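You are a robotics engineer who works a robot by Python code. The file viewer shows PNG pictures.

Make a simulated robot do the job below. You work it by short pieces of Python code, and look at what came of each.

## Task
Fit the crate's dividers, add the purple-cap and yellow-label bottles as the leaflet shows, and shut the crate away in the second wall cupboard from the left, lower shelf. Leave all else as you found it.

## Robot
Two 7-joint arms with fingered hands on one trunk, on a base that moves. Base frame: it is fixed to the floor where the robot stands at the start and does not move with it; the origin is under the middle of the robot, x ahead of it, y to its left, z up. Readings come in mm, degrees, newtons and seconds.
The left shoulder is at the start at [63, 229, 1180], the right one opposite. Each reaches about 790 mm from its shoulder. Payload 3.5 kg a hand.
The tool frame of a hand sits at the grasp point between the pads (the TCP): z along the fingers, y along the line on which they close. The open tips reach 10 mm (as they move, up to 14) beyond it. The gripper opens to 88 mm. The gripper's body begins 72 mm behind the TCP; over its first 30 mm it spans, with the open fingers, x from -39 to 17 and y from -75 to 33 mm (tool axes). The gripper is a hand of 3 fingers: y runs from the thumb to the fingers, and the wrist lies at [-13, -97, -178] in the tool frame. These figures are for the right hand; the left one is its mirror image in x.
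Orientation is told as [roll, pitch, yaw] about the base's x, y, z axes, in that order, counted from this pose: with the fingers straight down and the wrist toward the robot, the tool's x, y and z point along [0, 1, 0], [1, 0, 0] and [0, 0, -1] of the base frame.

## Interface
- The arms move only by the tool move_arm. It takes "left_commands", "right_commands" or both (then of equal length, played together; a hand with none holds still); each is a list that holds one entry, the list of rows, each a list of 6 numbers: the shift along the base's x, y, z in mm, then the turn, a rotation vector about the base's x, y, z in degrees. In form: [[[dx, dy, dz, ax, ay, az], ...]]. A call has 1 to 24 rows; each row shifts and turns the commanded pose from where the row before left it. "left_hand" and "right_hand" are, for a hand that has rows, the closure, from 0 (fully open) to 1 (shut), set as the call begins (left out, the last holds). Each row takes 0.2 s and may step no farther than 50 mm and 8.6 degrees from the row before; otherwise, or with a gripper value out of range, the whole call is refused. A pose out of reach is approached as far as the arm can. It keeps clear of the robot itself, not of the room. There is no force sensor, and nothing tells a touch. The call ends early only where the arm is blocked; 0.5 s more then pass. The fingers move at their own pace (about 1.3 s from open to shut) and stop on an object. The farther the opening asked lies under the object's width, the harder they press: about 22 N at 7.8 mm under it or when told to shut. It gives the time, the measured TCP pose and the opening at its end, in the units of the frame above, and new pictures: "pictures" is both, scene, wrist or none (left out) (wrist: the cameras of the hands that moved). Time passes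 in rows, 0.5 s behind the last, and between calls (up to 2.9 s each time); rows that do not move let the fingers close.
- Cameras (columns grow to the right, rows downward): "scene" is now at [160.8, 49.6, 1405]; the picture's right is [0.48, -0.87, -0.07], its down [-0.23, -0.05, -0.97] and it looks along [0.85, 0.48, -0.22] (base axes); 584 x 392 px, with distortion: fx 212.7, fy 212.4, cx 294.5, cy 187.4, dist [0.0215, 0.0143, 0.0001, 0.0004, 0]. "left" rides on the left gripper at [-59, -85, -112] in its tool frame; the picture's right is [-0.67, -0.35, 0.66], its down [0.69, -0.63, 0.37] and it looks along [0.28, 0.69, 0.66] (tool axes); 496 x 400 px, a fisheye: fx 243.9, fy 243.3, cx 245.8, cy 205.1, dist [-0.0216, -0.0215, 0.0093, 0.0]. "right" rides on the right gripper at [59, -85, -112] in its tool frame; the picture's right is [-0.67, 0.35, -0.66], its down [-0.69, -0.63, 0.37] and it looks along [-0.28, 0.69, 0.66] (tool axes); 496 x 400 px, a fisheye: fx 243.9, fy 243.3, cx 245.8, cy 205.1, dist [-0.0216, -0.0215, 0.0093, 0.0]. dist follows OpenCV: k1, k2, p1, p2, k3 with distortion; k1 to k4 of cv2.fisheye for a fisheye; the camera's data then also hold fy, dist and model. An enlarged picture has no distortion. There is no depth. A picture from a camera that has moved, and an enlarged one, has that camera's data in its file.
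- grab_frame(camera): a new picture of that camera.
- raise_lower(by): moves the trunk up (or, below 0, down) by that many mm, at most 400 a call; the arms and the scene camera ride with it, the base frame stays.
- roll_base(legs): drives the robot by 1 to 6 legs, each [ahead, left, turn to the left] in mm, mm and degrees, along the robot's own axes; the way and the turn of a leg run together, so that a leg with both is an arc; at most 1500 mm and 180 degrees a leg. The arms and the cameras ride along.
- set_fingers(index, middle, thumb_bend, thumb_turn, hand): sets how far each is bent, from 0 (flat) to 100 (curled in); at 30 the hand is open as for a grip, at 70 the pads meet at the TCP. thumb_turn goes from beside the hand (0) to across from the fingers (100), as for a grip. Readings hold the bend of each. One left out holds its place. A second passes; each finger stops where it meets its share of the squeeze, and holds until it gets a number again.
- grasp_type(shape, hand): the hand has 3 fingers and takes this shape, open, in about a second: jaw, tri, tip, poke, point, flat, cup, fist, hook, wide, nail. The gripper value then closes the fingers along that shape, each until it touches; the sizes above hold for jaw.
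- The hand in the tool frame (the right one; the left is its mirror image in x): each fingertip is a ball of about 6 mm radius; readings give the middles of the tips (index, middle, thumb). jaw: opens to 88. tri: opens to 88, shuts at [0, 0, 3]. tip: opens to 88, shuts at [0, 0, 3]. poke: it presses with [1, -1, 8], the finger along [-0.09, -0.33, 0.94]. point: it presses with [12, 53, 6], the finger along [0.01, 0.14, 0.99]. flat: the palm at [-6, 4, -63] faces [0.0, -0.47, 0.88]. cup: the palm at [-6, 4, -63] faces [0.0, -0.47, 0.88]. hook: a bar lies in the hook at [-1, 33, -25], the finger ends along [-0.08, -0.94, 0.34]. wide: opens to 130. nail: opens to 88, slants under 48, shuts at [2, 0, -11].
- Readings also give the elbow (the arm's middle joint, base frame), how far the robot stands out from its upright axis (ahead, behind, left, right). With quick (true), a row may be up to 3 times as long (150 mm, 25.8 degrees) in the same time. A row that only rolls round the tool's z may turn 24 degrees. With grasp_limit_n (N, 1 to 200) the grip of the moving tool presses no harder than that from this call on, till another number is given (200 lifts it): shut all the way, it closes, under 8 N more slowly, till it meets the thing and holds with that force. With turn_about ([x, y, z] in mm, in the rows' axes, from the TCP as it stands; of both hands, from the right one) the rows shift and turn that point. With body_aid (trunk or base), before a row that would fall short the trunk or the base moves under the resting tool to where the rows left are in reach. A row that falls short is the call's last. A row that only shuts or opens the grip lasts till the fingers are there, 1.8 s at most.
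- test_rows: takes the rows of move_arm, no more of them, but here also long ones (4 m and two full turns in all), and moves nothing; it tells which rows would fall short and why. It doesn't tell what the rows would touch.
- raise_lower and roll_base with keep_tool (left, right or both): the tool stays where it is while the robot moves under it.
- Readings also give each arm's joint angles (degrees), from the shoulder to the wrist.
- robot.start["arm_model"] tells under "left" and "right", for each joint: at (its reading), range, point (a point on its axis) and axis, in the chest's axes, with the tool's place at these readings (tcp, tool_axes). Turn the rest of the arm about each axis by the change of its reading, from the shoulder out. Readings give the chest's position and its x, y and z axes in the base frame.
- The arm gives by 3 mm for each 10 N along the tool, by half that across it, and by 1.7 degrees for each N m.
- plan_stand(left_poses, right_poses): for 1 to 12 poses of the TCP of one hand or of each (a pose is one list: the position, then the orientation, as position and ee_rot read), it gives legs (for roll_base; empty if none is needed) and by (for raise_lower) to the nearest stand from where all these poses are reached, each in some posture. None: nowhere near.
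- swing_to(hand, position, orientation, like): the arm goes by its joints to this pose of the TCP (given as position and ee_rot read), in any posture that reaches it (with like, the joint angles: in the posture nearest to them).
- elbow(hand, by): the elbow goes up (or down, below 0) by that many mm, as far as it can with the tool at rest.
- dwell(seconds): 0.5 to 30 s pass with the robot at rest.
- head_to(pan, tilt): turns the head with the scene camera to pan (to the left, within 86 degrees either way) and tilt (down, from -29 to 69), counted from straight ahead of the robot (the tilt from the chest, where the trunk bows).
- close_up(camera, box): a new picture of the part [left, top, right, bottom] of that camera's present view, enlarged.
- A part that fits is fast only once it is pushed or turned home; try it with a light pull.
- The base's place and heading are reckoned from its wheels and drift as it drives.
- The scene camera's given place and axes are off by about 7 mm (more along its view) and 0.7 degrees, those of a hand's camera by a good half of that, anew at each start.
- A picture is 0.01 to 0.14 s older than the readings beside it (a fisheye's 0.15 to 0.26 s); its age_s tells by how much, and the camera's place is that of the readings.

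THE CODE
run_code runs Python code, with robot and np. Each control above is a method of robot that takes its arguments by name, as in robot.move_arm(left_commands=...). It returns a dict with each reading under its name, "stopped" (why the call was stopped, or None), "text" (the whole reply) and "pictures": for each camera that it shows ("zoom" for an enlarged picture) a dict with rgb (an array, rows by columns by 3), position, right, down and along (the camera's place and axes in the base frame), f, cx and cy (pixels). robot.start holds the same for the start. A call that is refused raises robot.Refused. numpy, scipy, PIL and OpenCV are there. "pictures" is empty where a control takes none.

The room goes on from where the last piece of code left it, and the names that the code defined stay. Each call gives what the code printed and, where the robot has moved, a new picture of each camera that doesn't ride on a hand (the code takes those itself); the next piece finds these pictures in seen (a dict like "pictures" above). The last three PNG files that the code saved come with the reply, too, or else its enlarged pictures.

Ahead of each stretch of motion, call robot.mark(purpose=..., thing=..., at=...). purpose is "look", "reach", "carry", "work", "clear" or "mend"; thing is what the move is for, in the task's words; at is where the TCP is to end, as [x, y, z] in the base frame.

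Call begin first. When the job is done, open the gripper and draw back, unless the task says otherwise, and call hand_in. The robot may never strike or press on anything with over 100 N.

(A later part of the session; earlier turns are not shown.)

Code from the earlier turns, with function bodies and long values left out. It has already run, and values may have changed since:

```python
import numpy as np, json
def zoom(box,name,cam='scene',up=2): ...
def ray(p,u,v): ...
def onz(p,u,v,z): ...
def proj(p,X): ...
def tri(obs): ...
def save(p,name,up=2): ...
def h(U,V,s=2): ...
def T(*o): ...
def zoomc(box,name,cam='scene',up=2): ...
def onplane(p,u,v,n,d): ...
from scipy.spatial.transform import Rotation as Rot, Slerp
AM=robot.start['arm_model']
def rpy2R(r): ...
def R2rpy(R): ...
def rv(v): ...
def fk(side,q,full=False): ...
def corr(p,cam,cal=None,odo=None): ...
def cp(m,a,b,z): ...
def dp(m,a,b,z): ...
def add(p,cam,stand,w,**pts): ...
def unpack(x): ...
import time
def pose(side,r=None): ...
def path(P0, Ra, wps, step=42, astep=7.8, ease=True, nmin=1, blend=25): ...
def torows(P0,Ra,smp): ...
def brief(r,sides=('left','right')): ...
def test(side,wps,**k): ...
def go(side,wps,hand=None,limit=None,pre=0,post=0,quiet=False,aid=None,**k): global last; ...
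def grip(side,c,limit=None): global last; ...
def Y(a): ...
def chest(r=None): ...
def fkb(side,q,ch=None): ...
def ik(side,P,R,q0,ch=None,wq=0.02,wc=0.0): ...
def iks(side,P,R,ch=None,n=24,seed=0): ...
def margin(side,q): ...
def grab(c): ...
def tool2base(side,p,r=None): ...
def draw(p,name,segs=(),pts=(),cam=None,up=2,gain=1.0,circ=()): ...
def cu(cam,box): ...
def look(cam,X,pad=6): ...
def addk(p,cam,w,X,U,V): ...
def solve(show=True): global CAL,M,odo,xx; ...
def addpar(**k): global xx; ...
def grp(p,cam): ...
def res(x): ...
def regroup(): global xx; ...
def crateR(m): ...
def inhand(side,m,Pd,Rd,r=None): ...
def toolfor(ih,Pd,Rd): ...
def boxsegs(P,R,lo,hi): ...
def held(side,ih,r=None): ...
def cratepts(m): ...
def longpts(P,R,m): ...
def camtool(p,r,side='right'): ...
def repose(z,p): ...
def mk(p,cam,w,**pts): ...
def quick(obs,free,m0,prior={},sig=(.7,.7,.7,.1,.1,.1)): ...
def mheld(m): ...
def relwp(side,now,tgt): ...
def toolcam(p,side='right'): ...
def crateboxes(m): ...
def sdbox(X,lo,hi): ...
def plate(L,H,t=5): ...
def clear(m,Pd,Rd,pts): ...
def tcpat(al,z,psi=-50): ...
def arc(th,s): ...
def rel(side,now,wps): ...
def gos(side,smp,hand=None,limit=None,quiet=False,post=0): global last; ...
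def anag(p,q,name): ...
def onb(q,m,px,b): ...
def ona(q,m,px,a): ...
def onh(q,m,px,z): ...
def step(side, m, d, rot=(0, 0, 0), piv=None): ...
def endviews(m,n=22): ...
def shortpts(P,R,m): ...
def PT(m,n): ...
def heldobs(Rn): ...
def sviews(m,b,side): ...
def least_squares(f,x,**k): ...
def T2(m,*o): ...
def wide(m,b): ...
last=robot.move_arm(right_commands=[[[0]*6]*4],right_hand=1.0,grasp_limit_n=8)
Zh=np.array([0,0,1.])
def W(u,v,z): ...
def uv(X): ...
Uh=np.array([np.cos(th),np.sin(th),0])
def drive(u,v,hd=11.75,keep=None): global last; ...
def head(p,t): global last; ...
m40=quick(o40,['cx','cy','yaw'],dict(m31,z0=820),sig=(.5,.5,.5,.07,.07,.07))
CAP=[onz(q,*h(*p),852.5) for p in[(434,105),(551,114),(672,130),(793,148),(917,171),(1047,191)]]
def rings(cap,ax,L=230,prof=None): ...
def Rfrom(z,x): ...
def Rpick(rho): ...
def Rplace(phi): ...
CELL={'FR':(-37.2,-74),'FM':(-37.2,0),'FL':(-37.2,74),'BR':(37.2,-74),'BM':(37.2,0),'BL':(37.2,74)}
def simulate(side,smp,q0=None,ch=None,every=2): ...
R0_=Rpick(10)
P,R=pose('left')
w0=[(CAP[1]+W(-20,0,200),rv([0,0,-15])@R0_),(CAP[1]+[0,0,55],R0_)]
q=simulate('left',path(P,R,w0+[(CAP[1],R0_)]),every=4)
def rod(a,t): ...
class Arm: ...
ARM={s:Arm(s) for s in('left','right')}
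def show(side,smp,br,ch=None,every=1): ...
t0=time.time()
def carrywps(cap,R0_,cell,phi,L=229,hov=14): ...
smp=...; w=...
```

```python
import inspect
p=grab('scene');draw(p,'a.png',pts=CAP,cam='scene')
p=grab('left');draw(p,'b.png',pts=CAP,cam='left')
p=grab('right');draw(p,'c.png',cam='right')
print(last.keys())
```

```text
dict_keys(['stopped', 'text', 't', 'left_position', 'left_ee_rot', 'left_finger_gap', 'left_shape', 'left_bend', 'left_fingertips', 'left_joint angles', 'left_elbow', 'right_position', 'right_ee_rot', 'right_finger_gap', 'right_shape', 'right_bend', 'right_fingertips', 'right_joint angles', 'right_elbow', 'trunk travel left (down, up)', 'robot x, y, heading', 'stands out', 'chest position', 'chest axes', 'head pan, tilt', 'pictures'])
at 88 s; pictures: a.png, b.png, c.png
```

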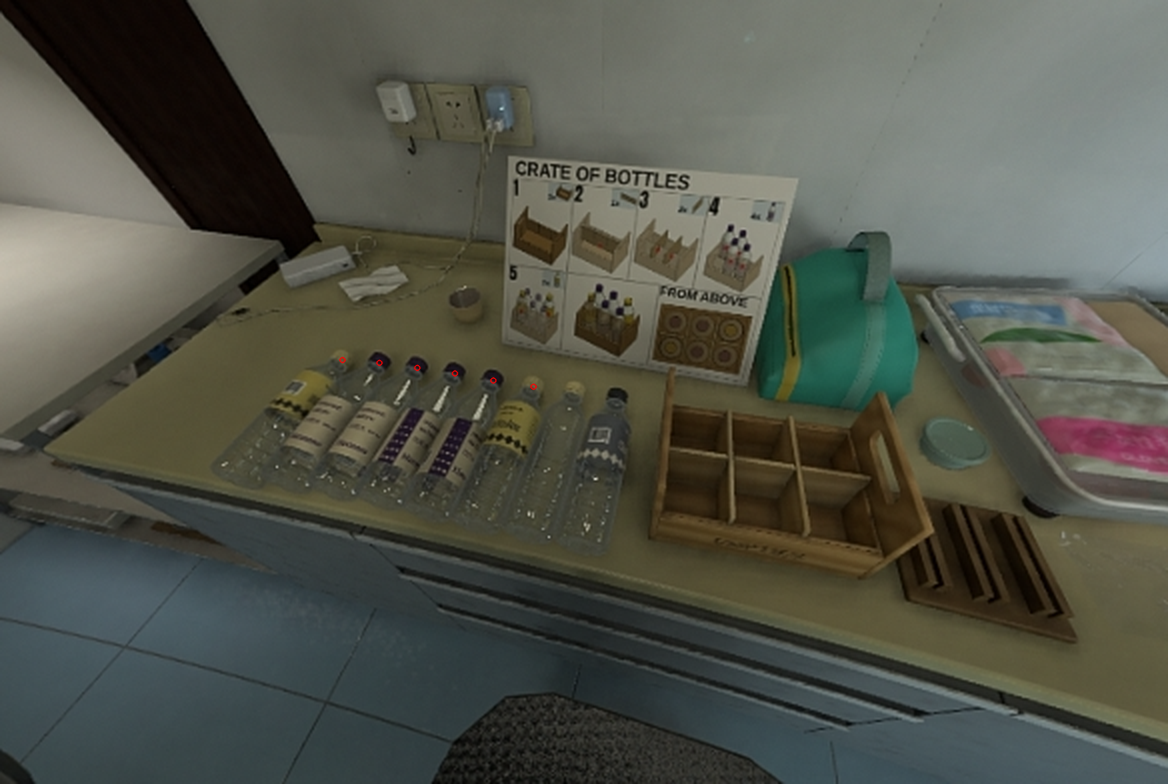

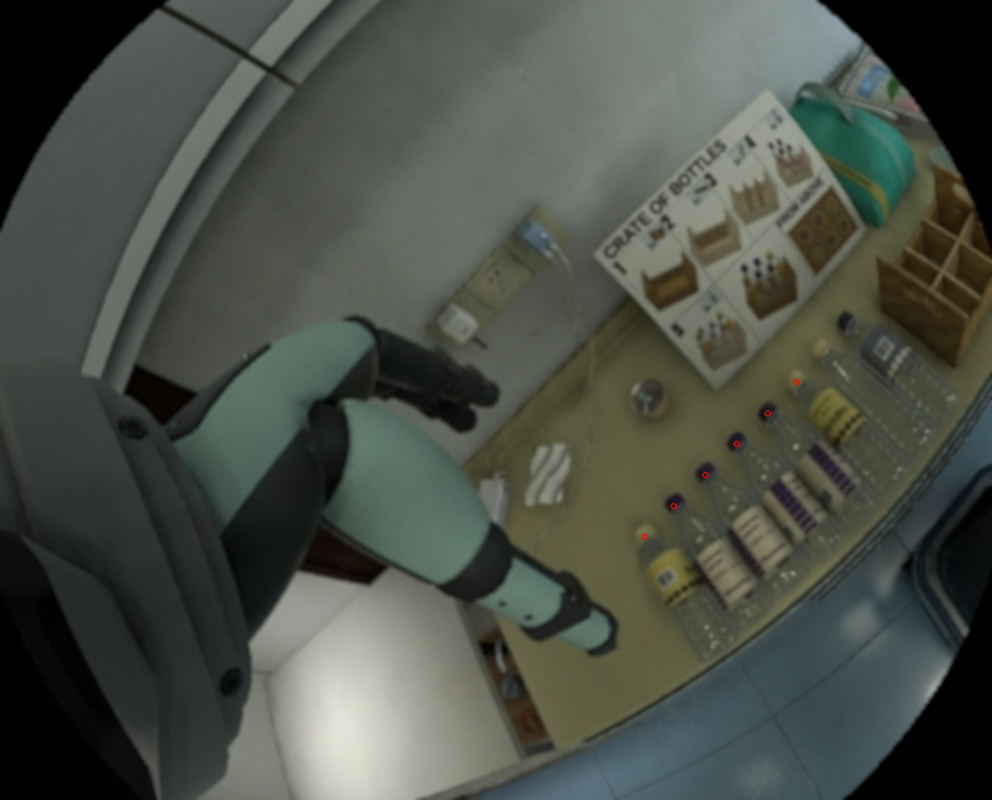

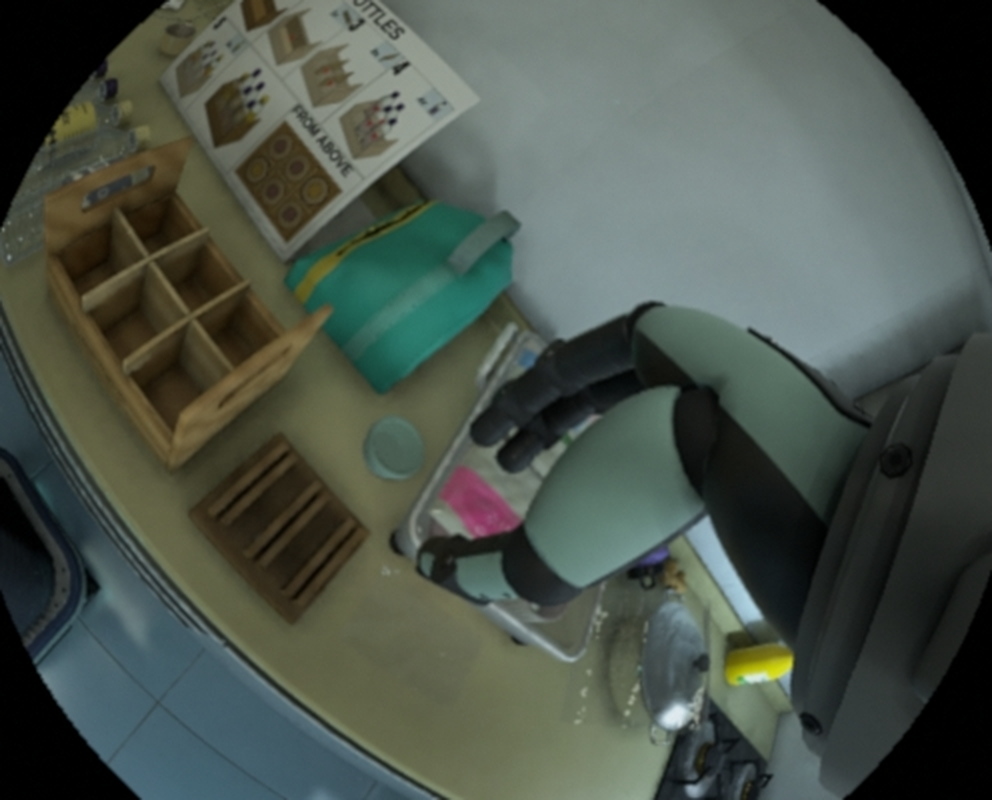

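```python
R0_=Rpick(10)
w0=[(CAP[1]+W(-20,0,200),rv([0,0,-15])@R0_),(CAP[1]+[0,0,50],R0_)]
test('left',w0)
robot.mark(purpose='reach',thing='purple-cap bottle',at=[float(v) for v in CAP[1]])
go('left',w0,hand=0.53,post=1)
print(last['left_fingertips'])
P,R=pose('left')
tips=[tool2base('left',t) for t in last['left_fingertips']] if np.abs(np.array(last['left_fingertips'])).max()<150 else last['left_fingertips']
print(tips)
z=look('scene',np.array([CAP[0]+[0,0,-40],CAP[2]+[0,0,-40],CAP[1]+[0,0,120]]),pad=14);draw(z,'a.png',pts=CAP+list(tips),cam='scene',gain=1.4);zs=z
p=grab('left');draw(p,'b.png',pts=CAP+list(tips),cam='left',gain=1.3);pl=p
```

```text
15 rows: every row is in reach
left fingertips at the last pose, as now bent (base frame): [[866.0, 884.0, 909.0], [852.0, 882.0, 909.0], [881.0, 787.0, 893.0]]
t 92.3 stopped: None
  left [871.8, 836.2, 902.5] [0.0, -10.1, 101.5] gap 41.3 q [56.3, -0.9, 50.0, 84.6, -37.1, -100.7, 75.4] elb [700.8, 512.9, 953.0]
  chest [467.1, 245.6, 1147.6] base [451.1, 244.4, 11.7]
[[-4.8, 26.8, 4.1], [8.8, 26.9, 2.9], [0.3, -26.8, 1.3]]
[array([871.1, 863.7, 903.2]), array([857.8, 860.9, 904.4]), array([876.7, 810.5, 896.5])]
at 92 s; pictures: scene, a.png, b.png
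```

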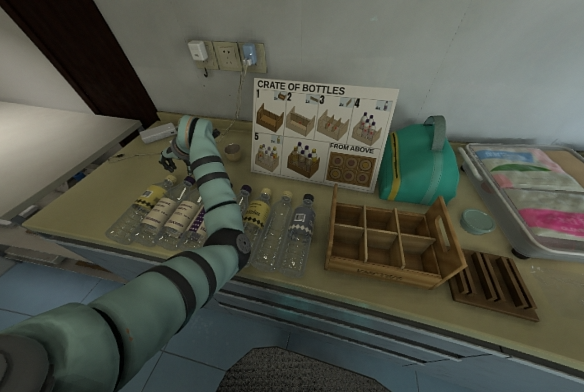

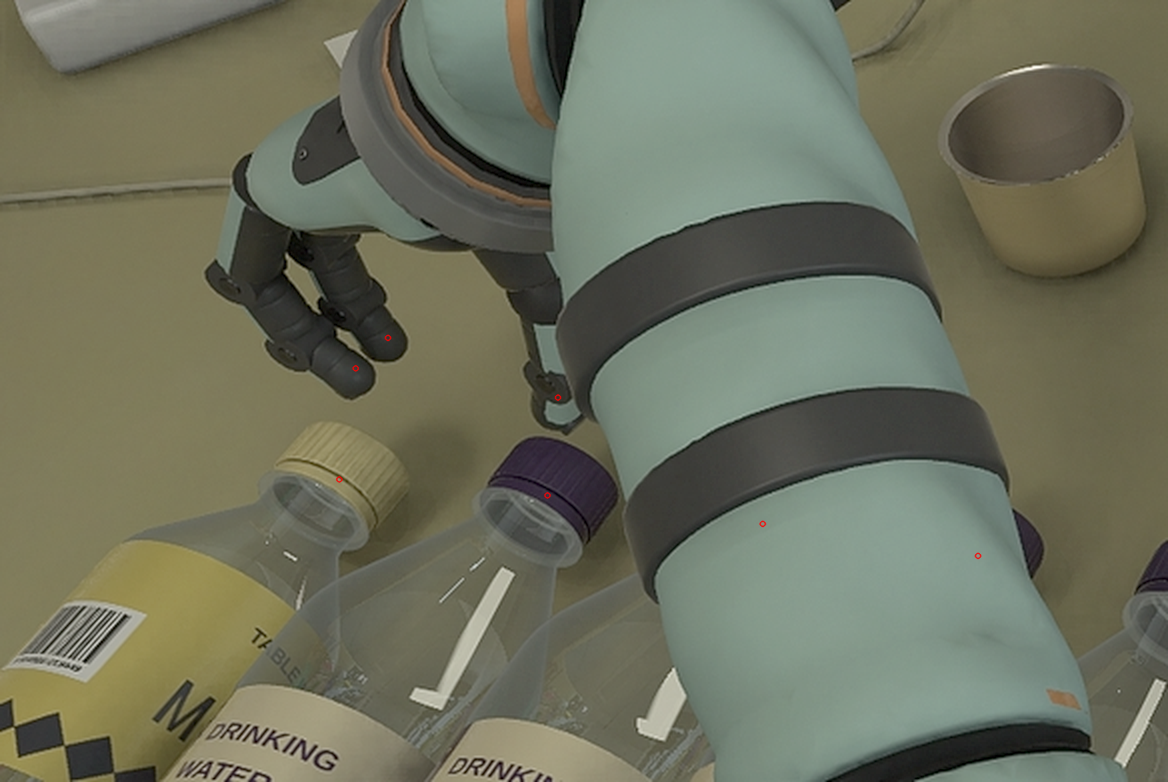

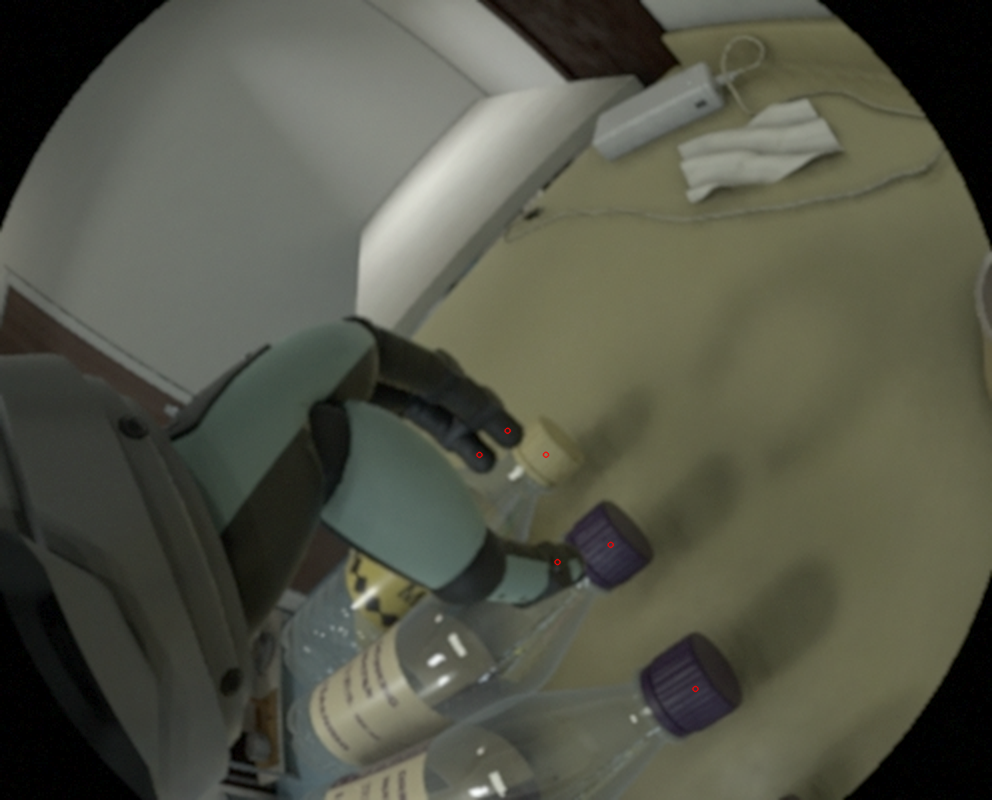

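```python
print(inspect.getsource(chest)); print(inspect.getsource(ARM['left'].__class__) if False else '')
print(robot.start['arm_model']['left'].keys())
for j in robot.start['arm_model']['left']['joints']: print(j['range'])
def chz(dz,du=0,dv=0):
    c=chest();return (c[0]+W(du,dv,0)+[0,0,dz],)+tuple(c[1:])
print(chest())
def lst(side,P,R,ch,br,ev=3):
    so=ARM[side].sols(P,R,ch,br)
    for r_ in so[::ev]: print('   ',r_[0].round(0),'m',round(r_[1]),'elb',uv(r_[2]).round(0))
for dz in (0,100):
    print('dz',dz);lst('left',CAP[1],R0_,chz(dz),-1,2)
```

```text
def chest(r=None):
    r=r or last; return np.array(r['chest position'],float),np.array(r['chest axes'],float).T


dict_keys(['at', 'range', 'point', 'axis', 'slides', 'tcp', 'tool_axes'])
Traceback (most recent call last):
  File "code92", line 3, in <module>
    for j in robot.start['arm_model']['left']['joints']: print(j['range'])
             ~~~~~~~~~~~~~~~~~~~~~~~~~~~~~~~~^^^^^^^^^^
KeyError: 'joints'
at 92 s; pictures: none, as the robot has not moved
```

```python
print(robot.start['arm_model']['left']['range'],robot.start['arm_model']['right']['range'])
def chz(dz,du=0,dv=0):
    c=chest();return (c[0]+W(du,dv,0)+[0,0,dz],c[1])
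def lst(side,P,R,ch,br,ev=3):
    so=ARM[side].sols(P,R,ch,br)
    for r_ in so[::ev]: print('   ',r_[0].round(0),'m',round(r_[1]),'elb',uv(r_[2]).round(0))
for dz in (0,100):
    print('dz',dz);lst('left',CAP[1],R0_,chz(dz),-1,2)
```

```text
[[-66.0, 170.0], [-23.0, 147.0], [-147.0, 147.0], [2.0, 144.0], [-164.0, 164.0], [-164.0, 164.0], [-172.0, 172.0]] [[-66.0, 170.0], [-23.0, 147.0], [-147.0, 147.0], [2.0, 144.0], [-164.0, 164.0], [-164.0, 164.0], [-172.0, 172.0]]
dz 0
    [ 106.   56. -144.   79.  103.  -75.  159.] m 3 elb [ 819.  532. 1224.]
    [ 100.   61. -132.   79.   99.  -84.  160.] m 12 elb [ 807.  556. 1208.]
    [  94.   65. -120.   80.   96.  -91.  161.] m 11 elb [ 795.  574. 1190.]
    [  87.   67. -108.   80.   93.  -98.  162.] m 10 elb [ 785.  588. 1171.]
    [  80.   68.  -96.   80.   90. -105.  162.] m 10 elb [ 775.  598. 1151.]
    [  72.   68.  -84.   80.   87. -111.  162.] m 10 elb [ 767.  605. 1130.]
    [  65.   67.  -72.   80.   85. -117.  161.] m 11 elb [ 758.  609. 1107.]
    [  58.   65.  -60.   80.   81. -122.  160.] m 12 elb [ 750.  609. 1083.]
    [  52.   61.  -48.   79.   77. -128.  159.] m 13 elb [ 743.  605. 1056.]
    [  46.   56.  -36.   79.   71. -133.  156.] m 16 elb [ 737.  596. 1028.]
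    [  42.   49.  -24.   79.   62. -137.  150.] m 22 elb [732. 580. 997.]
    [  39.   42.  -12.   79.   50. -138.  142.] m 26 elb [730. 555. 967.]
    [  38.   32.    0.   78.   33. -135.  130.] m 29 elb [732. 522. 942.]
    [  39.   23.   12.   79.   14. -128.  116.] m 36 elb [739. 482. 925.]
    [  42.   14.   24.   79.   -4. -118.  102.] m 37 elb [749. 440. 919.]
    [  46.    6.   36.   79.  -21. -108.   90.] m 29 elb [761. 400. 923.]
    [ 52.  -0.  48.  79. -36. -97.  81.] m 23 elb [775. 366. 936.]
    [ 58.  -5.  60.  80. -49. -87.  74.] m 18 elb [789. 338. 955.]
    [ 65.  -8.  72.  80. -60. -78.  69.] m 15 elb [803. 317. 979.]
    [ 72.  -9.  84.  80. -71. -68.  65.] m 14 elb [ 816.  302. 1005.]
    [ 80.  -9.  96.  80. -82. -59.  63.] m 14 elb [ 828.  292. 1034.]
    [ 87.  -8. 108.  80. -95. -51.  62.] m 15 elb [ 839.  289. 1066.]
    [  94.   -5.  120.   80. -109.  -42.   65.] m 18 elb [ 849.  292. 1098.]
    [ 100.   -0.  132.   79. -129.  -35.   73.] m 15 elb [ 858.  302. 1133.]
    [ 106.    6.  144.   79. -155.  -30.   88.] m 3 elb [ 864.  321. 1166.]
dz 100
    [  91.   46. -144.   65.  102.  -66.  159.] m 3 elb [ 839.  508. 1241.]
    [  86.   50. -132.   65.   96.  -74.  160.] m 12 elb [ 827.  529. 1231.]
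    [  81.   53. -120.   65.   91.  -81.  161.] m 11 elb [ 815.  547. 1218.]
    [  76.   56. -108.   65.   86.  -87.  160.] m 12 elb [ 802.  560. 1202.]
    [ 70.  57. -96.  65.  81. -93. 160.] m 12 elb [ 790.  570. 1185.]
    [ 63.  57. -84.  65.  76. -99. 159.] m 13 elb [ 778.  576. 1167.]
    [  57.   56.  -72.   65.   71. -103.  157.] m 15 elb [ 767.  579. 1147.]
    [  52.   53.  -60.   65.   65. -108.  154.] m 18 elb [ 756.  578. 1125.]
    [  47.   50.  -48.   65.   59. -112.  151.] m 21 elb [ 746.  572. 1103.]
    [  42.   46.  -36.   65.   50. -114.  146.] m 26 elb [ 737.  562. 1080.]
    [  39.   40.  -24.   64.   40. -116.  140.] m 32 elb [ 730.  545. 1058.]
    [  37.   34.  -12.   64.   28. -115.  132.] m 40 elb [ 725.  523. 1037.]
    [  36.   26.    0.   64.   15. -112.  124.] m 48 elb [ 724.  496. 1021.]
    [  37.   19.   12.   64.    0. -107.  114.] m 42 elb [ 728.  466. 1010.]
    [  39.   12.   24.   64.  -14. -100.  105.] m 35 elb [ 735.  435. 1007.]
    [ 42.   6.  36.  65. -28. -93.  97.] m 29 elb [ 745.  405. 1010.]
    [ 47.   1.  48.  65. -40. -85.  90.] m 24 elb [ 757.  379. 1018.]
    [ 52.  -3.  60.  65. -52. -77.  85.] m 20 elb [ 770.  358. 1032.]
    [ 57.  -5.  72.  65. -64. -69.  81.] m 18 elb [ 784.  341. 1049.]
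    [ 63.  -7.  84.  65. -75. -61.  78.] m 16 elb [ 798.  329. 1069.]
    [ 70.  -7.  96.  65. -87. -54.  77.] m 16 elb [ 812.  321. 1090.]
    [  76.   -5.  108.   65. -101.  -47.   77.] m 18 elb [ 825.  319. 1114.]
    [  81.   -3.  120.   65. -116.  -40.   81.] m 20 elb [ 838.  322. 1138.]
    [  86.    1.  132.   65. -136.  -34.   89.] m 15 elb [ 849.  331. 1163.]
    [  91.    6.  144.   65. -159.  -31.  101.] m 3 elb [ 858.  346. 1188.]
at 92 s; pictures: none, as the robot has not moved
```

```python
for dz in (100,):
  for cell,phi in (('FR',90),('FR',105),('BL',100)):
    print('dz',dz,cell,phi)
    w=carrywps(CAP[1],R0_,cell,phi);w.append((w[-1][0]-[0,0,91],w[-1][1]))
    smp=path(CAP[1],R0_,w)
    show('left',smp,-1,chz(dz),every=3)
    simulate('left',smp,q0=[47,1,48,65,-40,-85,90],ch=chz(dz),every=3)
```

```text
ok (np.float64(-138.0), np.float64(-36.0), 15)
0 [1024.  639.  873.] [ 47.   0.  48.  70. -37. -87.  87.] m 23 e 0.0 elb [ 757.  375. 1018.]
3 [1022.  628.  956.] [ 48.  -1.  52.  93. -12. -97.  65.] m 22 e 0.0 elb [ 760.  366. 1022.]
6 [1018.  607. 1022.] [  57.   -0.   65.  104.   15. -115.   53.] m 23 e 0.0 elb [ 790.  364. 1052.]
9 [1009.  523. 1078.] [  73.   -8.   82.  116.   34. -138.   52.] m 15 e 0.0 elb [ 821.  309. 1110.]
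12 [ 999.  434. 1133.] [ 100.  -10.  110.  122.   42. -158.   47.] m 6 e 0.0 elb [ 842.  258. 1228.]
15 [ 970.  323. 1169.] [ 125.  -12.  139.  131.   40. -161.   32.] m 3 e 0.0 elb [ 812.  212. 1330.]
17 [ 949.  248. 1191.] [ 133.  -23.  147.  134.   53. -164.   40.] m 0 e 10.8 elb [ 765.  158. 1330.]
18 [ 942.  208. 1195.] [ 135.  -23.  147.  130.   48. -164.   40.] m 0 e 28.6 elb [ 760.  155. 1340.]
19 [ 935.  168. 1195.] [ 136.  -23.  147.  124.   45. -164.   40.] m 0 e 54.0 elb [ 758.  154. 1343.]
20 [ 929.  128. 1195.] [ 136.  -23.  147.  118.   43. -164.   41.] m 0 e 80.6 elb [ 758.  155. 1342.]
21 [ 923.   88. 1195.] [ 135.  -23.  147.  109.   43. -164.   43.] m 0 e 106.5 elb [ 762.  156. 1337.]
22 [ 917.   48. 1195.] [ 132.  -23.  147.   99.   38. -158.   39.] m 0 e 130.5 elb [ 767.  158. 1329.]
23 [ 911.    8. 1195.] [ 129.  -23.  147.   84.   27. -144.   30.] m 0 e 150.5 elb [ 773.  162. 1317.]
24 [ 907.  -21. 1183.] [ 122.  -23.  147.   68.   22. -132.   22.] m 0 e 161.4 elb [ 785.  170. 1289.]
25 [ 906.  -25. 1147.] [ 110.  -23.  147.   56.   25. -127.   11.] m 0 e 160.8 elb [ 798.  185. 1238.]
26 [ 906.  -25. 1106.] [  96.  -23.  147.   43.   27. -119.   -3.] m 0 e 153.8 elb [ 798.  204. 1177.]
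27 [ 906.  -25. 1065.] [ 65. -21. 147.   2.  26. -91. -39.] m 0 e 139.4 elb [ 749.  251. 1052.]
28 [ 906.  -25. 1045.] [ 63. -22. 145.   2.  27. -90. -41.] m 0 e 131.2 elb [ 743.  254. 1044.]
dz 100 FR 105
0 [1024.  639.  873.] best [  35.   28.    0.   69.   19. -116.  124.] m 48 elb [ 720.  506. 1023.] q3 ok (np.float64(-138.0), np.float64(138.0), 47)
3 [1022.  628.  955.] best [  29.   49.   -6.   91.   56. -117.  127.] m 45 elb [ 682.  595. 1070.] q3 ok (np.float64(-138.0), np.float64(138.0), 47)
6 [1019.  610. 1019.] best [ 22.  63.   0.  99.  76. -96. 113.] m 45 elb [ 640.  646. 1121.] q3 ok (np.float64(-138.0), np.float64(138.0), 47)
9 [1010.  531. 1073.] best [ 17.  74.   0. 106.  92. -72. 102.] m 38 elb [ 614.  670. 1167.] q3 ok (np.float64(-138.0), np.float64(138.0), 45)
12 [1001.  448. 1126.] best [ 18.  74.   0. 110. 107. -57.  86.] m 34 elb [ 617.  669. 1165.] q3 ok (np.float64(-114.0), np.float64(138.0), 31)
15 [ 973.  337. 1164.] best [ 23.  57.   0. 118. 107. -57.  83.] m 26 elb [ 647.  630. 1095.] q3 ok (np.float64(-138.0), np.float64(42.0), 25)
18 [ 943.  220. 1195.] best [ 29.  26.   0. 123.  98. -71.  85.] m 21 elb [ 692.  503. 1003.] q3 ok (np.float64(-138.0), np.float64(24.0), 27)
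21 [ 924.   96. 1195.] best [ 32.   6. -12. 123.  77. -72.  88.] m 21 elb [701. 391. 980.] q3 ok (np.float64(-138.0), np.float64(-6.0), 22)
24 [ 907.  -19. 1186.] best [ 44.   9. -36. 113.  52. -46. 100.] m 31 elb [ 748.  387. 1011.] q3 ok (np.float64(-138.0), np.float64(-24.0), 18)
27 [ 906.  -25. 1066.] best [ 43.  19. -54. 102.  35. -15. 102.] m 42 elb [ 744.  432. 1013.] q3 ok (np.float64(-138.0), np.float64(-24.0), 18)
28 [ 906.  -25. 1045.] best [  82.   28. -102.   99.  -51.  -45. -118.] m 45 elb [ 855.  420. 1178.] q3 ok (np.float64(-138.0), np.float64(-24.0), 19)
0 [1024.  639.  873.] [ 47.   0.  48.  70. -37. -87.  86.] m 23 e 0.0 elb [ 757.  376. 1019.]
3 [1022.  628.  955.] [ 49.  -1.  53.  92. -11. -99.  63.] m 22 e 0.0 elb [ 764.  368. 1026.]
6 [1019.  610. 1019.] [  60.    2.   68.  101.   15. -119.   50.] m 25 e 0.0 elb [ 801.  372. 1064.]
9 [1010.  531. 1073.] [  79.   -3.   88.  109.   29. -142.   45.] m 20 e 0.0 elb [ 839.  324. 1141.]
12 [1001.  448. 1126.] [ 105.   -1.  116.  112.   28. -158.   36.] m 6 e 0.0 elb [ 857.  294. 1264.]
15 [ 973.  337. 1164.] [ 125.   -0.  140.  119.   21. -160.   22.] m 4 e 0.0 elb [ 832.  263. 1356.]
17 [ 952.  260. 1188.] [ 133.   -8.  147.  122.   27. -164.   27.] m 0 e 18.6 elb [ 799.  214. 1372.]
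18 [ 943.  220. 1195.] [ 136.  -19.  147.  124.   37. -164.   35.] m 0 e 30.2 elb [ 770.  170. 1354.]
19 [ 937.  178. 1195.] [ 136.  -23.  147.  120.   40. -164.   39.] m 0 e 34.8 elb [ 758.  154. 1343.]
20 [ 931.  137. 1195.] [ 136.  -23.  147.  113.   39. -164.   40.] m 0 e 53.9 elb [ 759.  155. 1340.]
21 [ 924.   96. 1195.] [ 134.  -23.  147.  104.   40. -164.   42.] m 0 e 76.6 elb [ 764.  157. 1334.]
22 [ 918.   54. 1195.] [ 131.  -23.  147.   93.   42. -164.   44.] m 0 e 98.5 elb [ 770.  160. 1322.]
23 [ 912.   13. 1195.] [ 127.  -23.  147.   79.   33. -152.   36.] m 0 e 117.8 elb [ 777.  164. 1309.]
24 [ 907.  -19. 1186.] [ 121.  -23.  147.   64.   24. -138.   26.] m 0 e 128.6 elb [ 787.  171. 1285.]
25 [ 906.  -25. 1150.] [ 112.  -23.  147.   55.   23. -131.   17.] m 0 e 128.5 elb [ 797.  183. 1245.]
26 [ 906.  -25. 1108.] [ 102.  -23.  147.   47.   22. -126.    7.] m 0 e 122.8 elb [ 800.  196. 1201.]
27 [ 906.  -25. 1066.] [  92.  -23.  147.   40.   21. -120.   -3.] m 0 e 113.0 elb [ 796.  209. 1160.]
28 [ 906.  -25. 1045.] [  88.  -23.  147.   37.   20. -117.   -7.] m 0 e 106.9 elb [ 791.  215. 1142.]
dz 100 BL 100
0 [1024.  639.  873.] best [  35.   28.    0.   69.   19. -116.  124.] m 48 elb [ 720.  505. 1023.] q3 ok (np.float64(-138.0), np.float64(138.0), 47)
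3 [1022.  628.  955.] best [  32.   25.   18.   92.   30. -119.  104.] m 45 elb [ 702.  503. 1009.] q3 ok (np.float64(-138.0), np.float64(138.0), 47)
6 [1018.  609. 1020.] best [ 21.  64.   0. 100.  75. -95. 115.] m 44 elb [ 637.  647. 1121.] q3 ok (np.float64(-138.0), np.float64(138.0), 47)
9 [1010.  527. 1075.] best [ 16.  75.   0. 109.  89. -70. 106.] m 35 elb [ 610.  672. 1170.] q3 ok (np.float64(-138.0), np.float64(138.0), 47)
12 [1001.  441. 1130.] best [ 16.  75.   0. 113. 101. -53.  90.] m 31 elb [ 612.  671. 1168.] q3 ok (np.float64(-126.0), np.float64(138.0), 35)
15 [ 988.  326. 1168.] best [ 25.  52.   0. 119.  99. -58.  89.] m 25 elb [ 660.  612. 1076.] q3 ok (np.float64(-138.0), np.float64(48.0), 30)
18 [ 977.  206. 1195.] best [ 32.  20.   0. 118.  91. -71.  84.] m 26 elb [707. 469. 998.] q3 ok (np.float64(-138.0), np.float64(24.0), 28)
21 [ 973.  127. 1149.] best [ 30.  13. -12. 112.  84. -57.  71.] m 32 elb [694. 430. 980.] q3 ok (np.float64(-138.0), np.float64(6.0), 24)
24 [ 973.  127. 1045.] best [ 25.  21. -24. 101.  99. -37.  41.] m 43 elb [669. 469. 978.] q3 ok (np.float64(-138.0), np.float64(6.0), 24)
0 [1024.  639.  873.] [ 47.   0.  48.  70. -37. -87.  86.] m 23 e 0.0 elb [ 757.  375. 1019.]
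3 [1022.  628.  955.] [ 49.  -1.  53.  93. -11. -98.  63.] m 22 e 0.0 elb [ 763.  367. 1024.]
6 [1018.  609. 1020.] [  59.    1.   67.  102.   15. -118.   51.] m 24 e 0.0 elb [ 798.  369. 1061.]
9 [1010.  527. 1075.] [  77.   -5.   87.  111.   31. -142.   47.] m 18 e 0.0 elb [ 835.  318. 1133.]
12 [1001.  441. 1130.] [ 104.   -3.  115.  115.   32. -158.   39.] m 6 e 0.0 elb [ 853.  282. 1258.]
15 [ 988.  326. 1168.] [ 124.   -5.  139.  120.   28. -159.   26.] m 5 e 0.0 elb [ 827.  244. 1343.]
17 [ 980.  247. 1191.] [ 130.  -12.  147.  120.   40. -164.   34.] m 0 e 7.8 elb [ 798.  200. 1350.]
18 [ 977.  206. 1195.] [ 131.  -22.  147.  119.   51. -164.   41.] m 0 e 9.9 elb [ 773.  164. 1327.]
19 [ 975.  164. 1195.] [ 130.  -23.  147.  113.   52. -164.   43.] m 0 e 20.3 elb [ 771.  160. 1321.]
20 [ 973.  132. 1185.] [ 128.  -23.  147.  106.   52. -164.   42.] m 0 e 37.6 elb [ 776.  163. 1311.]
21 [ 973.  127. 1149.] [ 121.  -23.  147.  101.   54. -164.   39.] m 0 e 42.6 elb [ 787.  171. 1285.]
22 [ 973.  127. 1107.] [ 114.  -23.  147.   96.   57. -164.   35.] m 0 e 42.7 elb [ 795.  180. 1254.]
23 [ 973.  127. 1066.] [ 107.  -23.  147.   91.   55. -159.   26.] m 0 e 40.0 elb [ 799.  189. 1224.]
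24 [ 973.  127. 1045.] [ 104.  -23.  147.   88.   53. -156.   21.] m 0 e 37.7 elb [ 800.  193. 1210.]
at 92 s; pictures: none, as the robot has not moved
```

```python
ch=chz(100)
Ph=CAP[1]+[0,0,50]
so=ARM['left'].sols(Ph,R0_,ch,-1)
qh=min(so,key=lambda r_:abs(r_[0][2]+24))[0];print(qh.round(0))
q0=np.array(last['left_joint angles'],float)
for t in np.linspace(0,1,9):
    f=fkb('left',q0+(qh-q0)*t,ch);print(round(t,2),uv(f[0]).round(0),R2rpy(f[1]),'elb',uv(f[2][3]).round(0))
for cell,phi in (('FR',100),('BL',100)):
    w=[(CAP[1],R0_)]+carrywps(CAP[1],R0_,cell,phi);w.append((w[-1][0]-[0,0,91],w[-1][1]))
    smp=path(Ph,R0_,w);simulate('left',smp,q0=qh,ch=ch,every=3)
```

```text
[  40.   45.  -24.   73.   51. -127.  145.]
0.0 [1022.  638. 1003.] [ -0.2 -10.2 101.5] elb [ 791.  357. 1054.]
0.12 [1054.  639. 1028.] [ -8.2 -11.3 101.7] elb [ 791.  385. 1052.]
0.25 [1080.  632. 1043.] [-13.7 -11.8 100.9] elb [ 788.  413. 1052.]
0.38 [1098.  622. 1045.] [-16.7 -11.7  99.5] elb [ 783.  440. 1052.]
0.5 [1106.  612. 1035.] [-17.1 -11.2  97.9] elb [ 776.  467. 1054.]
0.62 [1105.  606. 1012.] [-15.3 -10.5  96.9] elb [ 767.  493. 1057.]
0.75 [1091.  607.  979.] [-11.6  -9.7  97. ] elb [ 756.  518. 1061.]
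0.88 [1064.  618.  941.] [-6.3 -9.3 98.6] elb [ 743.  542. 1067.]
1.0 [1024.  639.  902.] [ -0.  -10.  101.7] elb [ 729.  565. 1075.]
0 [1024.  639.  882.] [  39.   44.  -25.   70.   47. -122.  143.] m 29 e 0.0 elb [ 729.  559. 1070.]
3 [1023.  634.  929.] [  33.   48.  -15.   84.   53. -121.  136.] m 36 e 0.0 elb [ 700.  586. 1073.]
6 [1020.  619.  995.] [  24.   55.    0.   98.   66. -108.  119.] m 46 e 0.0 elb [ 656.  622. 1088.]
9 [1013.  561. 1054.] [ 19.  55.  12. 106.  81. -98. 108.] m 38 e 0.0 elb [ 634.  629. 1087.]
12 [1004.  475. 1109.] [ 20.  51.  16. 112.  94. -90. 100.] m 32 e 0.0 elb [ 636.  616. 1069.]
15 [ 984.  374. 1153.] [ 22.  42.  14. 119.  99. -82.  95.] m 25 e 0.0 elb [ 652.  582. 1038.]
18 [ 952.  258. 1188.] [ 26.  28.   5. 125.  95. -73.  90.] m 19 e 0.0 elb [ 675.  518. 1002.]
21 [ 931.  136. 1195.] [ 30.  14. -10. 127.  75. -69.  94.] m 17 e 0.0 elb [696. 434. 982.]
24 [ 912.   13. 1195.] [ 35.  -0. -26. 119.  53. -61.  96.] m 23 e 0.0 elb [704. 352. 983.]
27 [ 906.  -25. 1108.] [ 30.   4. -38. 108.  45. -37.  85.] m 27 e 0.0 elb [683. 372. 971.]
29 [ 906.  -25. 1045.] [ 29.   9. -44. 101.  46. -22.  78.] m 32 e 0.0 elb [680. 397. 970.]
0 [1024.  639.  882.] [  39.   44.  -25.   70.   47. -122.  143.] m 29 e 0.0 elb [ 729.  559. 1070.]
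3 [1023.  634.  930.] [  33.   48.  -14.   85.   53. -121.  136.] m 36 e 0.0 elb [ 700.  586. 1073.]
6 [1020.  619.  996.] [  24.   55.    1.   98.   66. -107.  119.] m 46 e 0.0 elb [ 656.  623. 1089.]
9 [1013.  559. 1055.] [ 19.  55.  12. 106.  82. -98. 108.] m 38 e 0.0 elb [ 634.  629. 1086.]
12 [1004.  473. 1110.] [ 20.  51.  16. 112.  94. -90.  99.] m 32 e 0.0 elb [ 636.  616. 1068.]
15 [ 993.  369. 1155.] [ 24.  41.  13. 117.  99. -82.  94.] m 27 e 0.0 elb [ 662.  577. 1038.]
18 [ 980.  249. 1191.] [ 30.  26.   4. 119.  96. -73.  86.] m 25 e 0.0 elb [ 698.  503. 1007.]
21 [ 973.  133. 1186.] [ 34.  12.  -9. 115.  83. -64.  79.] m 29 e 0.0 elb [712. 424. 989.]
24 [ 973.  127. 1066.] [ 23.   9. -12. 103.  92. -54.  49.] m 32 e 0.0 elb [654. 416. 961.]
25 [ 973.  127. 1045.] [ 21.   9. -13. 100.  95. -53.  43.] m 32 e 0.0 elb [648. 415. 959.]
at 92 s; pictures: none, as the robot has not moved
```

```python
robot.mark(purpose='reach',thing='purple-cap bottle',at=[float(v) for v in CAP[1]])
last=robot.raise_lower(by=100);brief(last)
Ph=CAP[1]+[0,0,60]
so=ARM['left'].sols(Ph,R0_,chest(),-1)
qh=min(so,key=lambda r_:abs(r_[0][2]+24))[0];print(qh.round(0))
q0=np.array(last['left_joint angles'],float)
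pts=np.array([uv(fkb('left',q0+(qh-q0)*t,chest())[0]) for t in np.linspace(0,1,9)]);print(pts.round(0))
assert pts[:,2].min()>900 and pts[:,0].max()<1125
last=robot.swing_to(hand='left',position=[float(v) for v in Ph],orientation=[float(v) for v in R2rpy(R0_)],like=[float(v) for v in qh]);brief(last)
w=[(CAP[1],R0_)]+carrywps(CAP[1],R0_,'FR',100)
P,R=pose('left')
rows=torows(P,R,w);print(robot.test_rows(left_commands=[rows])['text'])
tips=[tool2base('left',t) for t in last['left_fingertips']]
z=look('scene',np.array([CAP[0]+[0,0,-40],CAP[2]+[0,0,-40],CAP[1]+[0,0,120]]),pad=14);draw(z,'a.png',pts=CAP+list(tips),cam='scene',gain=1.4);zs=z
p=grab('left');draw(p,'b.png',pts=CAP+list(tips),cam='left',gain=1.3);pl=p
```

```text
t 94.1 stopped: None
  left [872.0, 836.1, 1001.1] [0.0, -10.4, 101.6] gap 41.3 q [59.1, -2.9, 59.4, 74.7, -50.2, -90.4, 74.8] elb [694.5, 501.1, 1091.7]
  right [873.3, -7.1, 1260.6] [0.5, 0.5, 20.3] gap 37.0 q [58.8, 117.1, -29.8, 127.0, -94.1, 77.3, -170.0] elb [581.2, -250.8, 1387.5]
  chest [437.8, 241.7, 1251.5] base [451.1, 244.4, 11.7]
[  41.   39.  -24.   62.   43. -121.  138.]
[[1021.  641. 1005.]
 [1052.  644. 1034.]
 [1077.  640. 1054.]
 [1095.  630. 1060.]
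 [1105.  620. 1052.]
 [1104.  612. 1030.]
 [1091.  611.  996.]
 [1065.  619.  955.]
 [1024.  639.  912.]]
t 96.4 stopped: None
  left [871.6, 834.1, 912.8] [-0.2, -10.2, 101.8] gap 41.3 q [40.3, 39.7, -23.1, 64.0, 43.6, -122.4, 138.8] elb [597.8, 685.4, 1083.0]
  right [873.1, -6.2, 1263.1] [0.5, 0.6, 20.1] gap 37.0 q [59.1, 117.1, -29.5, 126.7, -93.9, 77.8, -170.4] elb [581.6, -251.0, 1383.6]
  chest [438.9, 241.4, 1248.4] base [451.1, 244.4, 11.7]
every row is in reach
left fingertips at the last pose, as now bent (base frame): [[920.0, 157.0, 1141.0], [920.0, 158.0, 1127.0], [866.0, 157.0, 1136.0]]
at 96 s; pictures: scene, a.png, b.png
```

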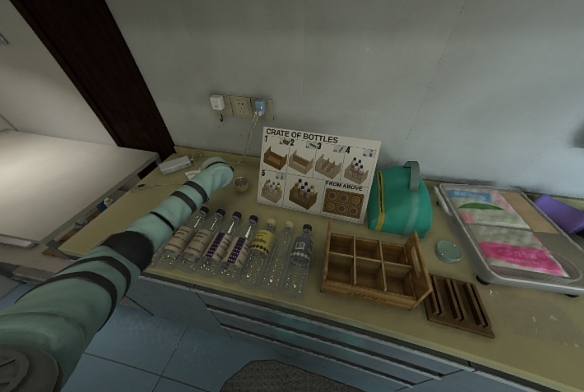

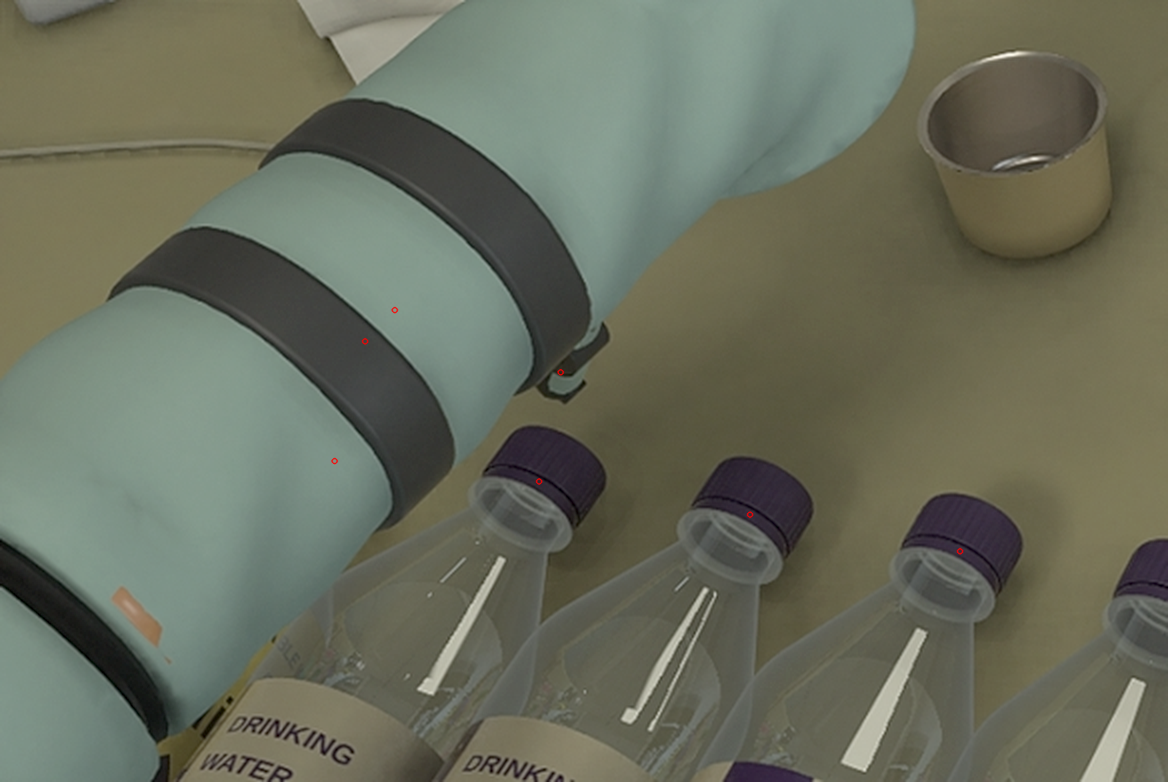

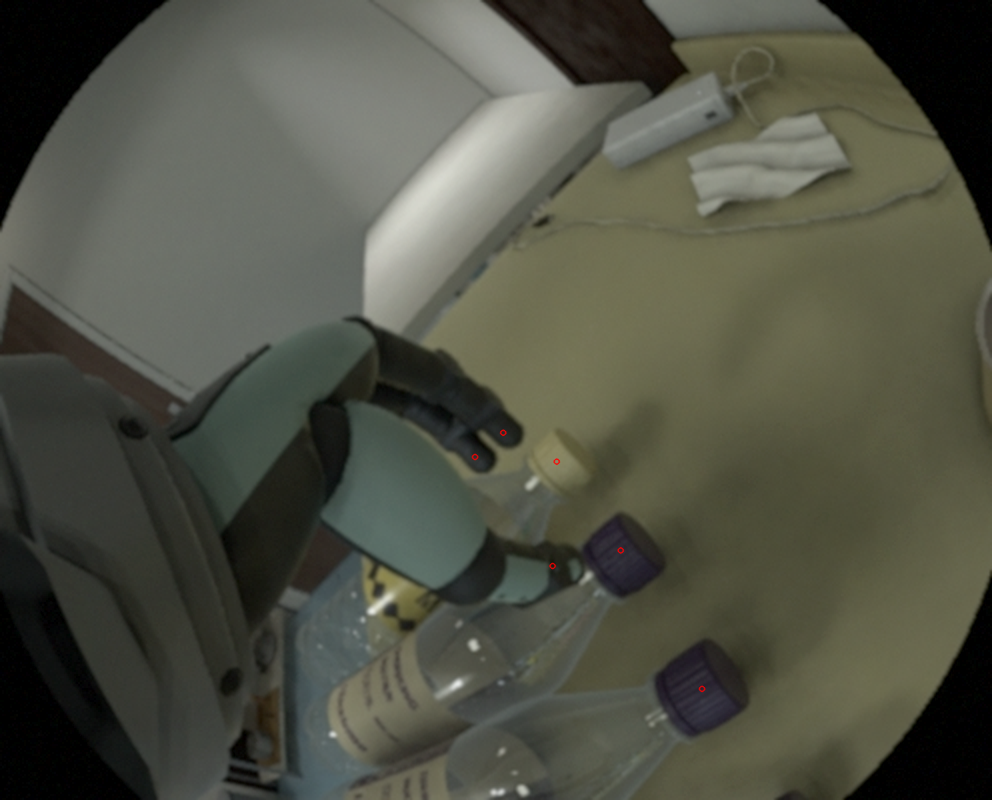

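```python
G1=CAP[1]+W(1,0,2.5)
go('left',[(G1,R0_)],step=22,post=1)
tips=[tool2base('left',t) for t in last['left_fingertips']]
z=look('scene',np.array([CAP[0]+[0,0,-40],CAP[2]+[0,0,-40],CAP[1]+[0,0,60]]),pad=10);draw(z,'a.png',pts=CAP+list(tips),cam='scene',gain=1.4);zs=z
p=look('left',np.array([CAP[0],CAP[1]]+tips),pad=45);draw(p,'b.png',pts=CAP+list(tips),cam='left',gain=1.4);pl=p
```

```text
t 97.7 stopped: None
  left [873.1, 833.3, 854.2] [-0.1, -9.8, 101.8] gap 41.3 q [41.7, 37.1, -30.1, 52.3, 38.9, -108.2, 137.1] elb [609.4, 664.2, 1082.2]
  chest [436.6, 241.1, 1251.4] base [451.1, 244.4, 11.7]
at 98 s; pictures: scene, a.png, b.png
```

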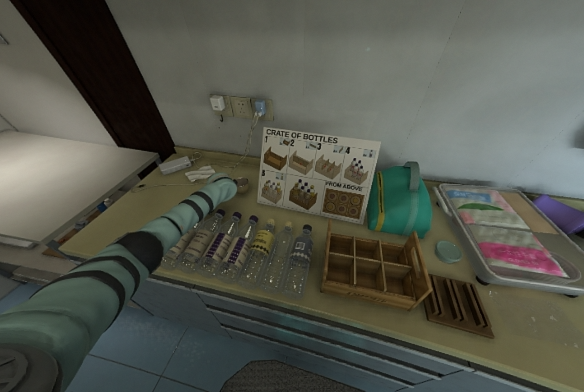

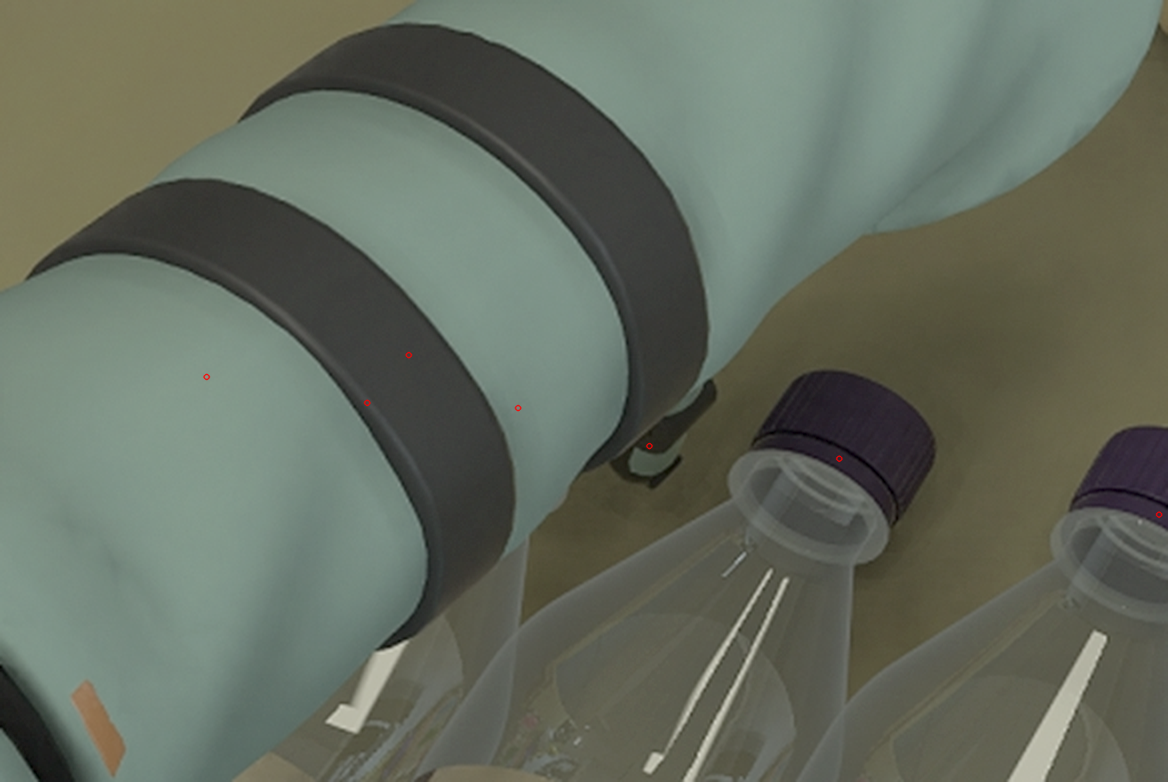

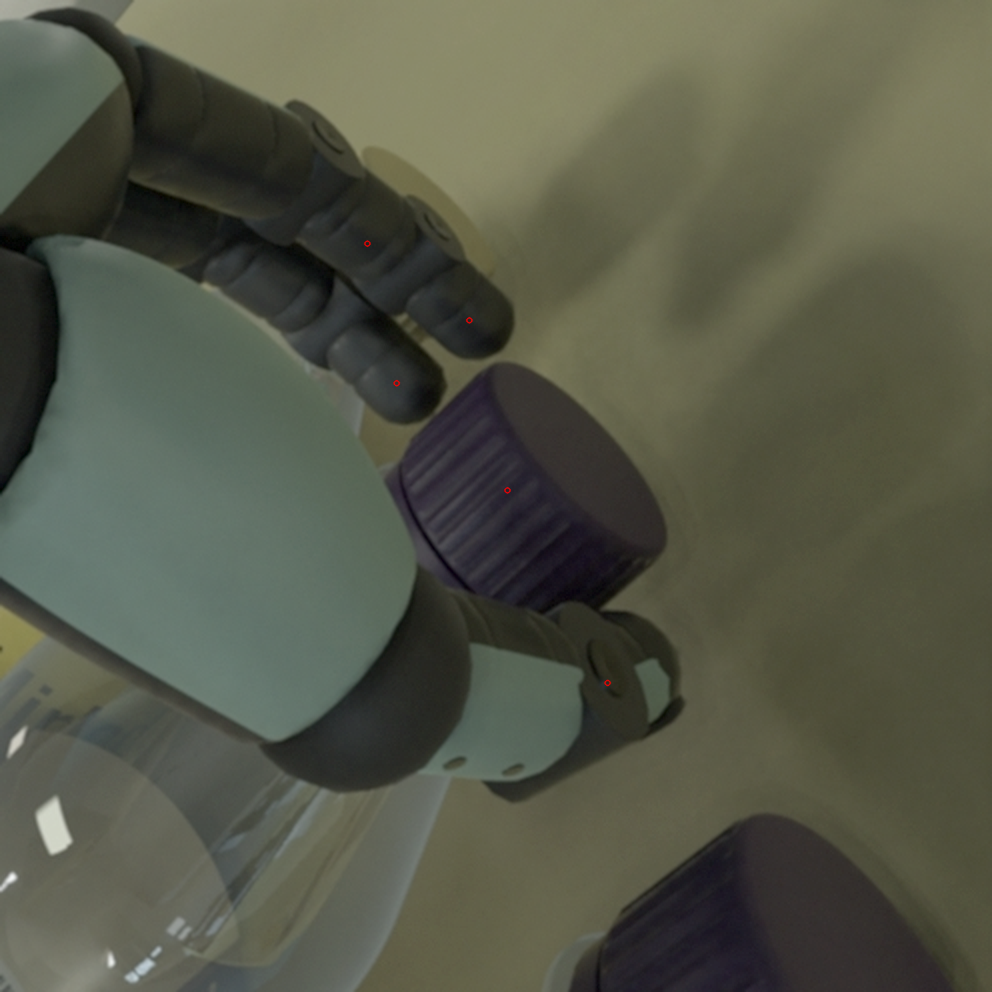

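```python
grip('left',1.0,14)
p=look('left',np.array([CAP[0],CAP[1]]+tips),pad=45);draw(p,'a.png',cam='left',gain=1.4)
robot.mark(purpose='carry',thing='purple-cap bottle',at=[float(v) for v in cp(m40,*CELL['FR'],225)])
wc=carrywps(G1,R0_,'FR',100)
go('left',[(G1+[0,0,60],wc[0][1])],step=25,post=1)
P,R=pose('left');print(last['left_fingertips'],last['left_bend'])
z=look('scene',np.array([W(790,760,820),W(790,520,820),W(1060,700,950),W(1060,520,950)]),pad=6);draw(z,'b.png',segs=rings(P,-R[:,0]),cam='scene',gain=1.4);zs=z
p=grab('left');draw(p,'c.png',segs=rings(P,-R[:,0]),cam='left',gain=1.4);pl=p
```

```text
t 99.2 stopped: None
  left [873.3, 833.0, 854.7] [0.0, -9.8, 101.8] gap 25.7 q [41.7, 37.0, -30.1, 52.4, 38.9, -108.3, 137.2] elb [609.4, 664.2, 1082.2]
  chest [436.6, 241.2, 1251.4] base [451.1, 244.4, 11.7]
  tips [[-5.3, 17.4, 2.6], [9.3, 17.3, 3.0], [0.1, -19.6, 2.0]] [59.0, 61.0, 57.0, 100.0]
t 101.0 stopped: None
  left [873.4, 834.6, 914.6] [-1.7, -7.7, 99.2] gap 23.7 q [38.5, 41.4, -22.2, 67.2, 44.7, -119.0, 135.8] elb [582.7, 689.5, 1086.1]
  chest [436.4, 241.3, 1251.4] base [451.1, 244.4, 11.7]
[[-5.0, 16.8, 3.6], [10.1, 17.3, 3.3], [0.1, -19.6, 2.0]] [60.0, 61.0, 59.0, 100.0]
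at 101 s; pictures: scene, a.png, b.png, c.png
```

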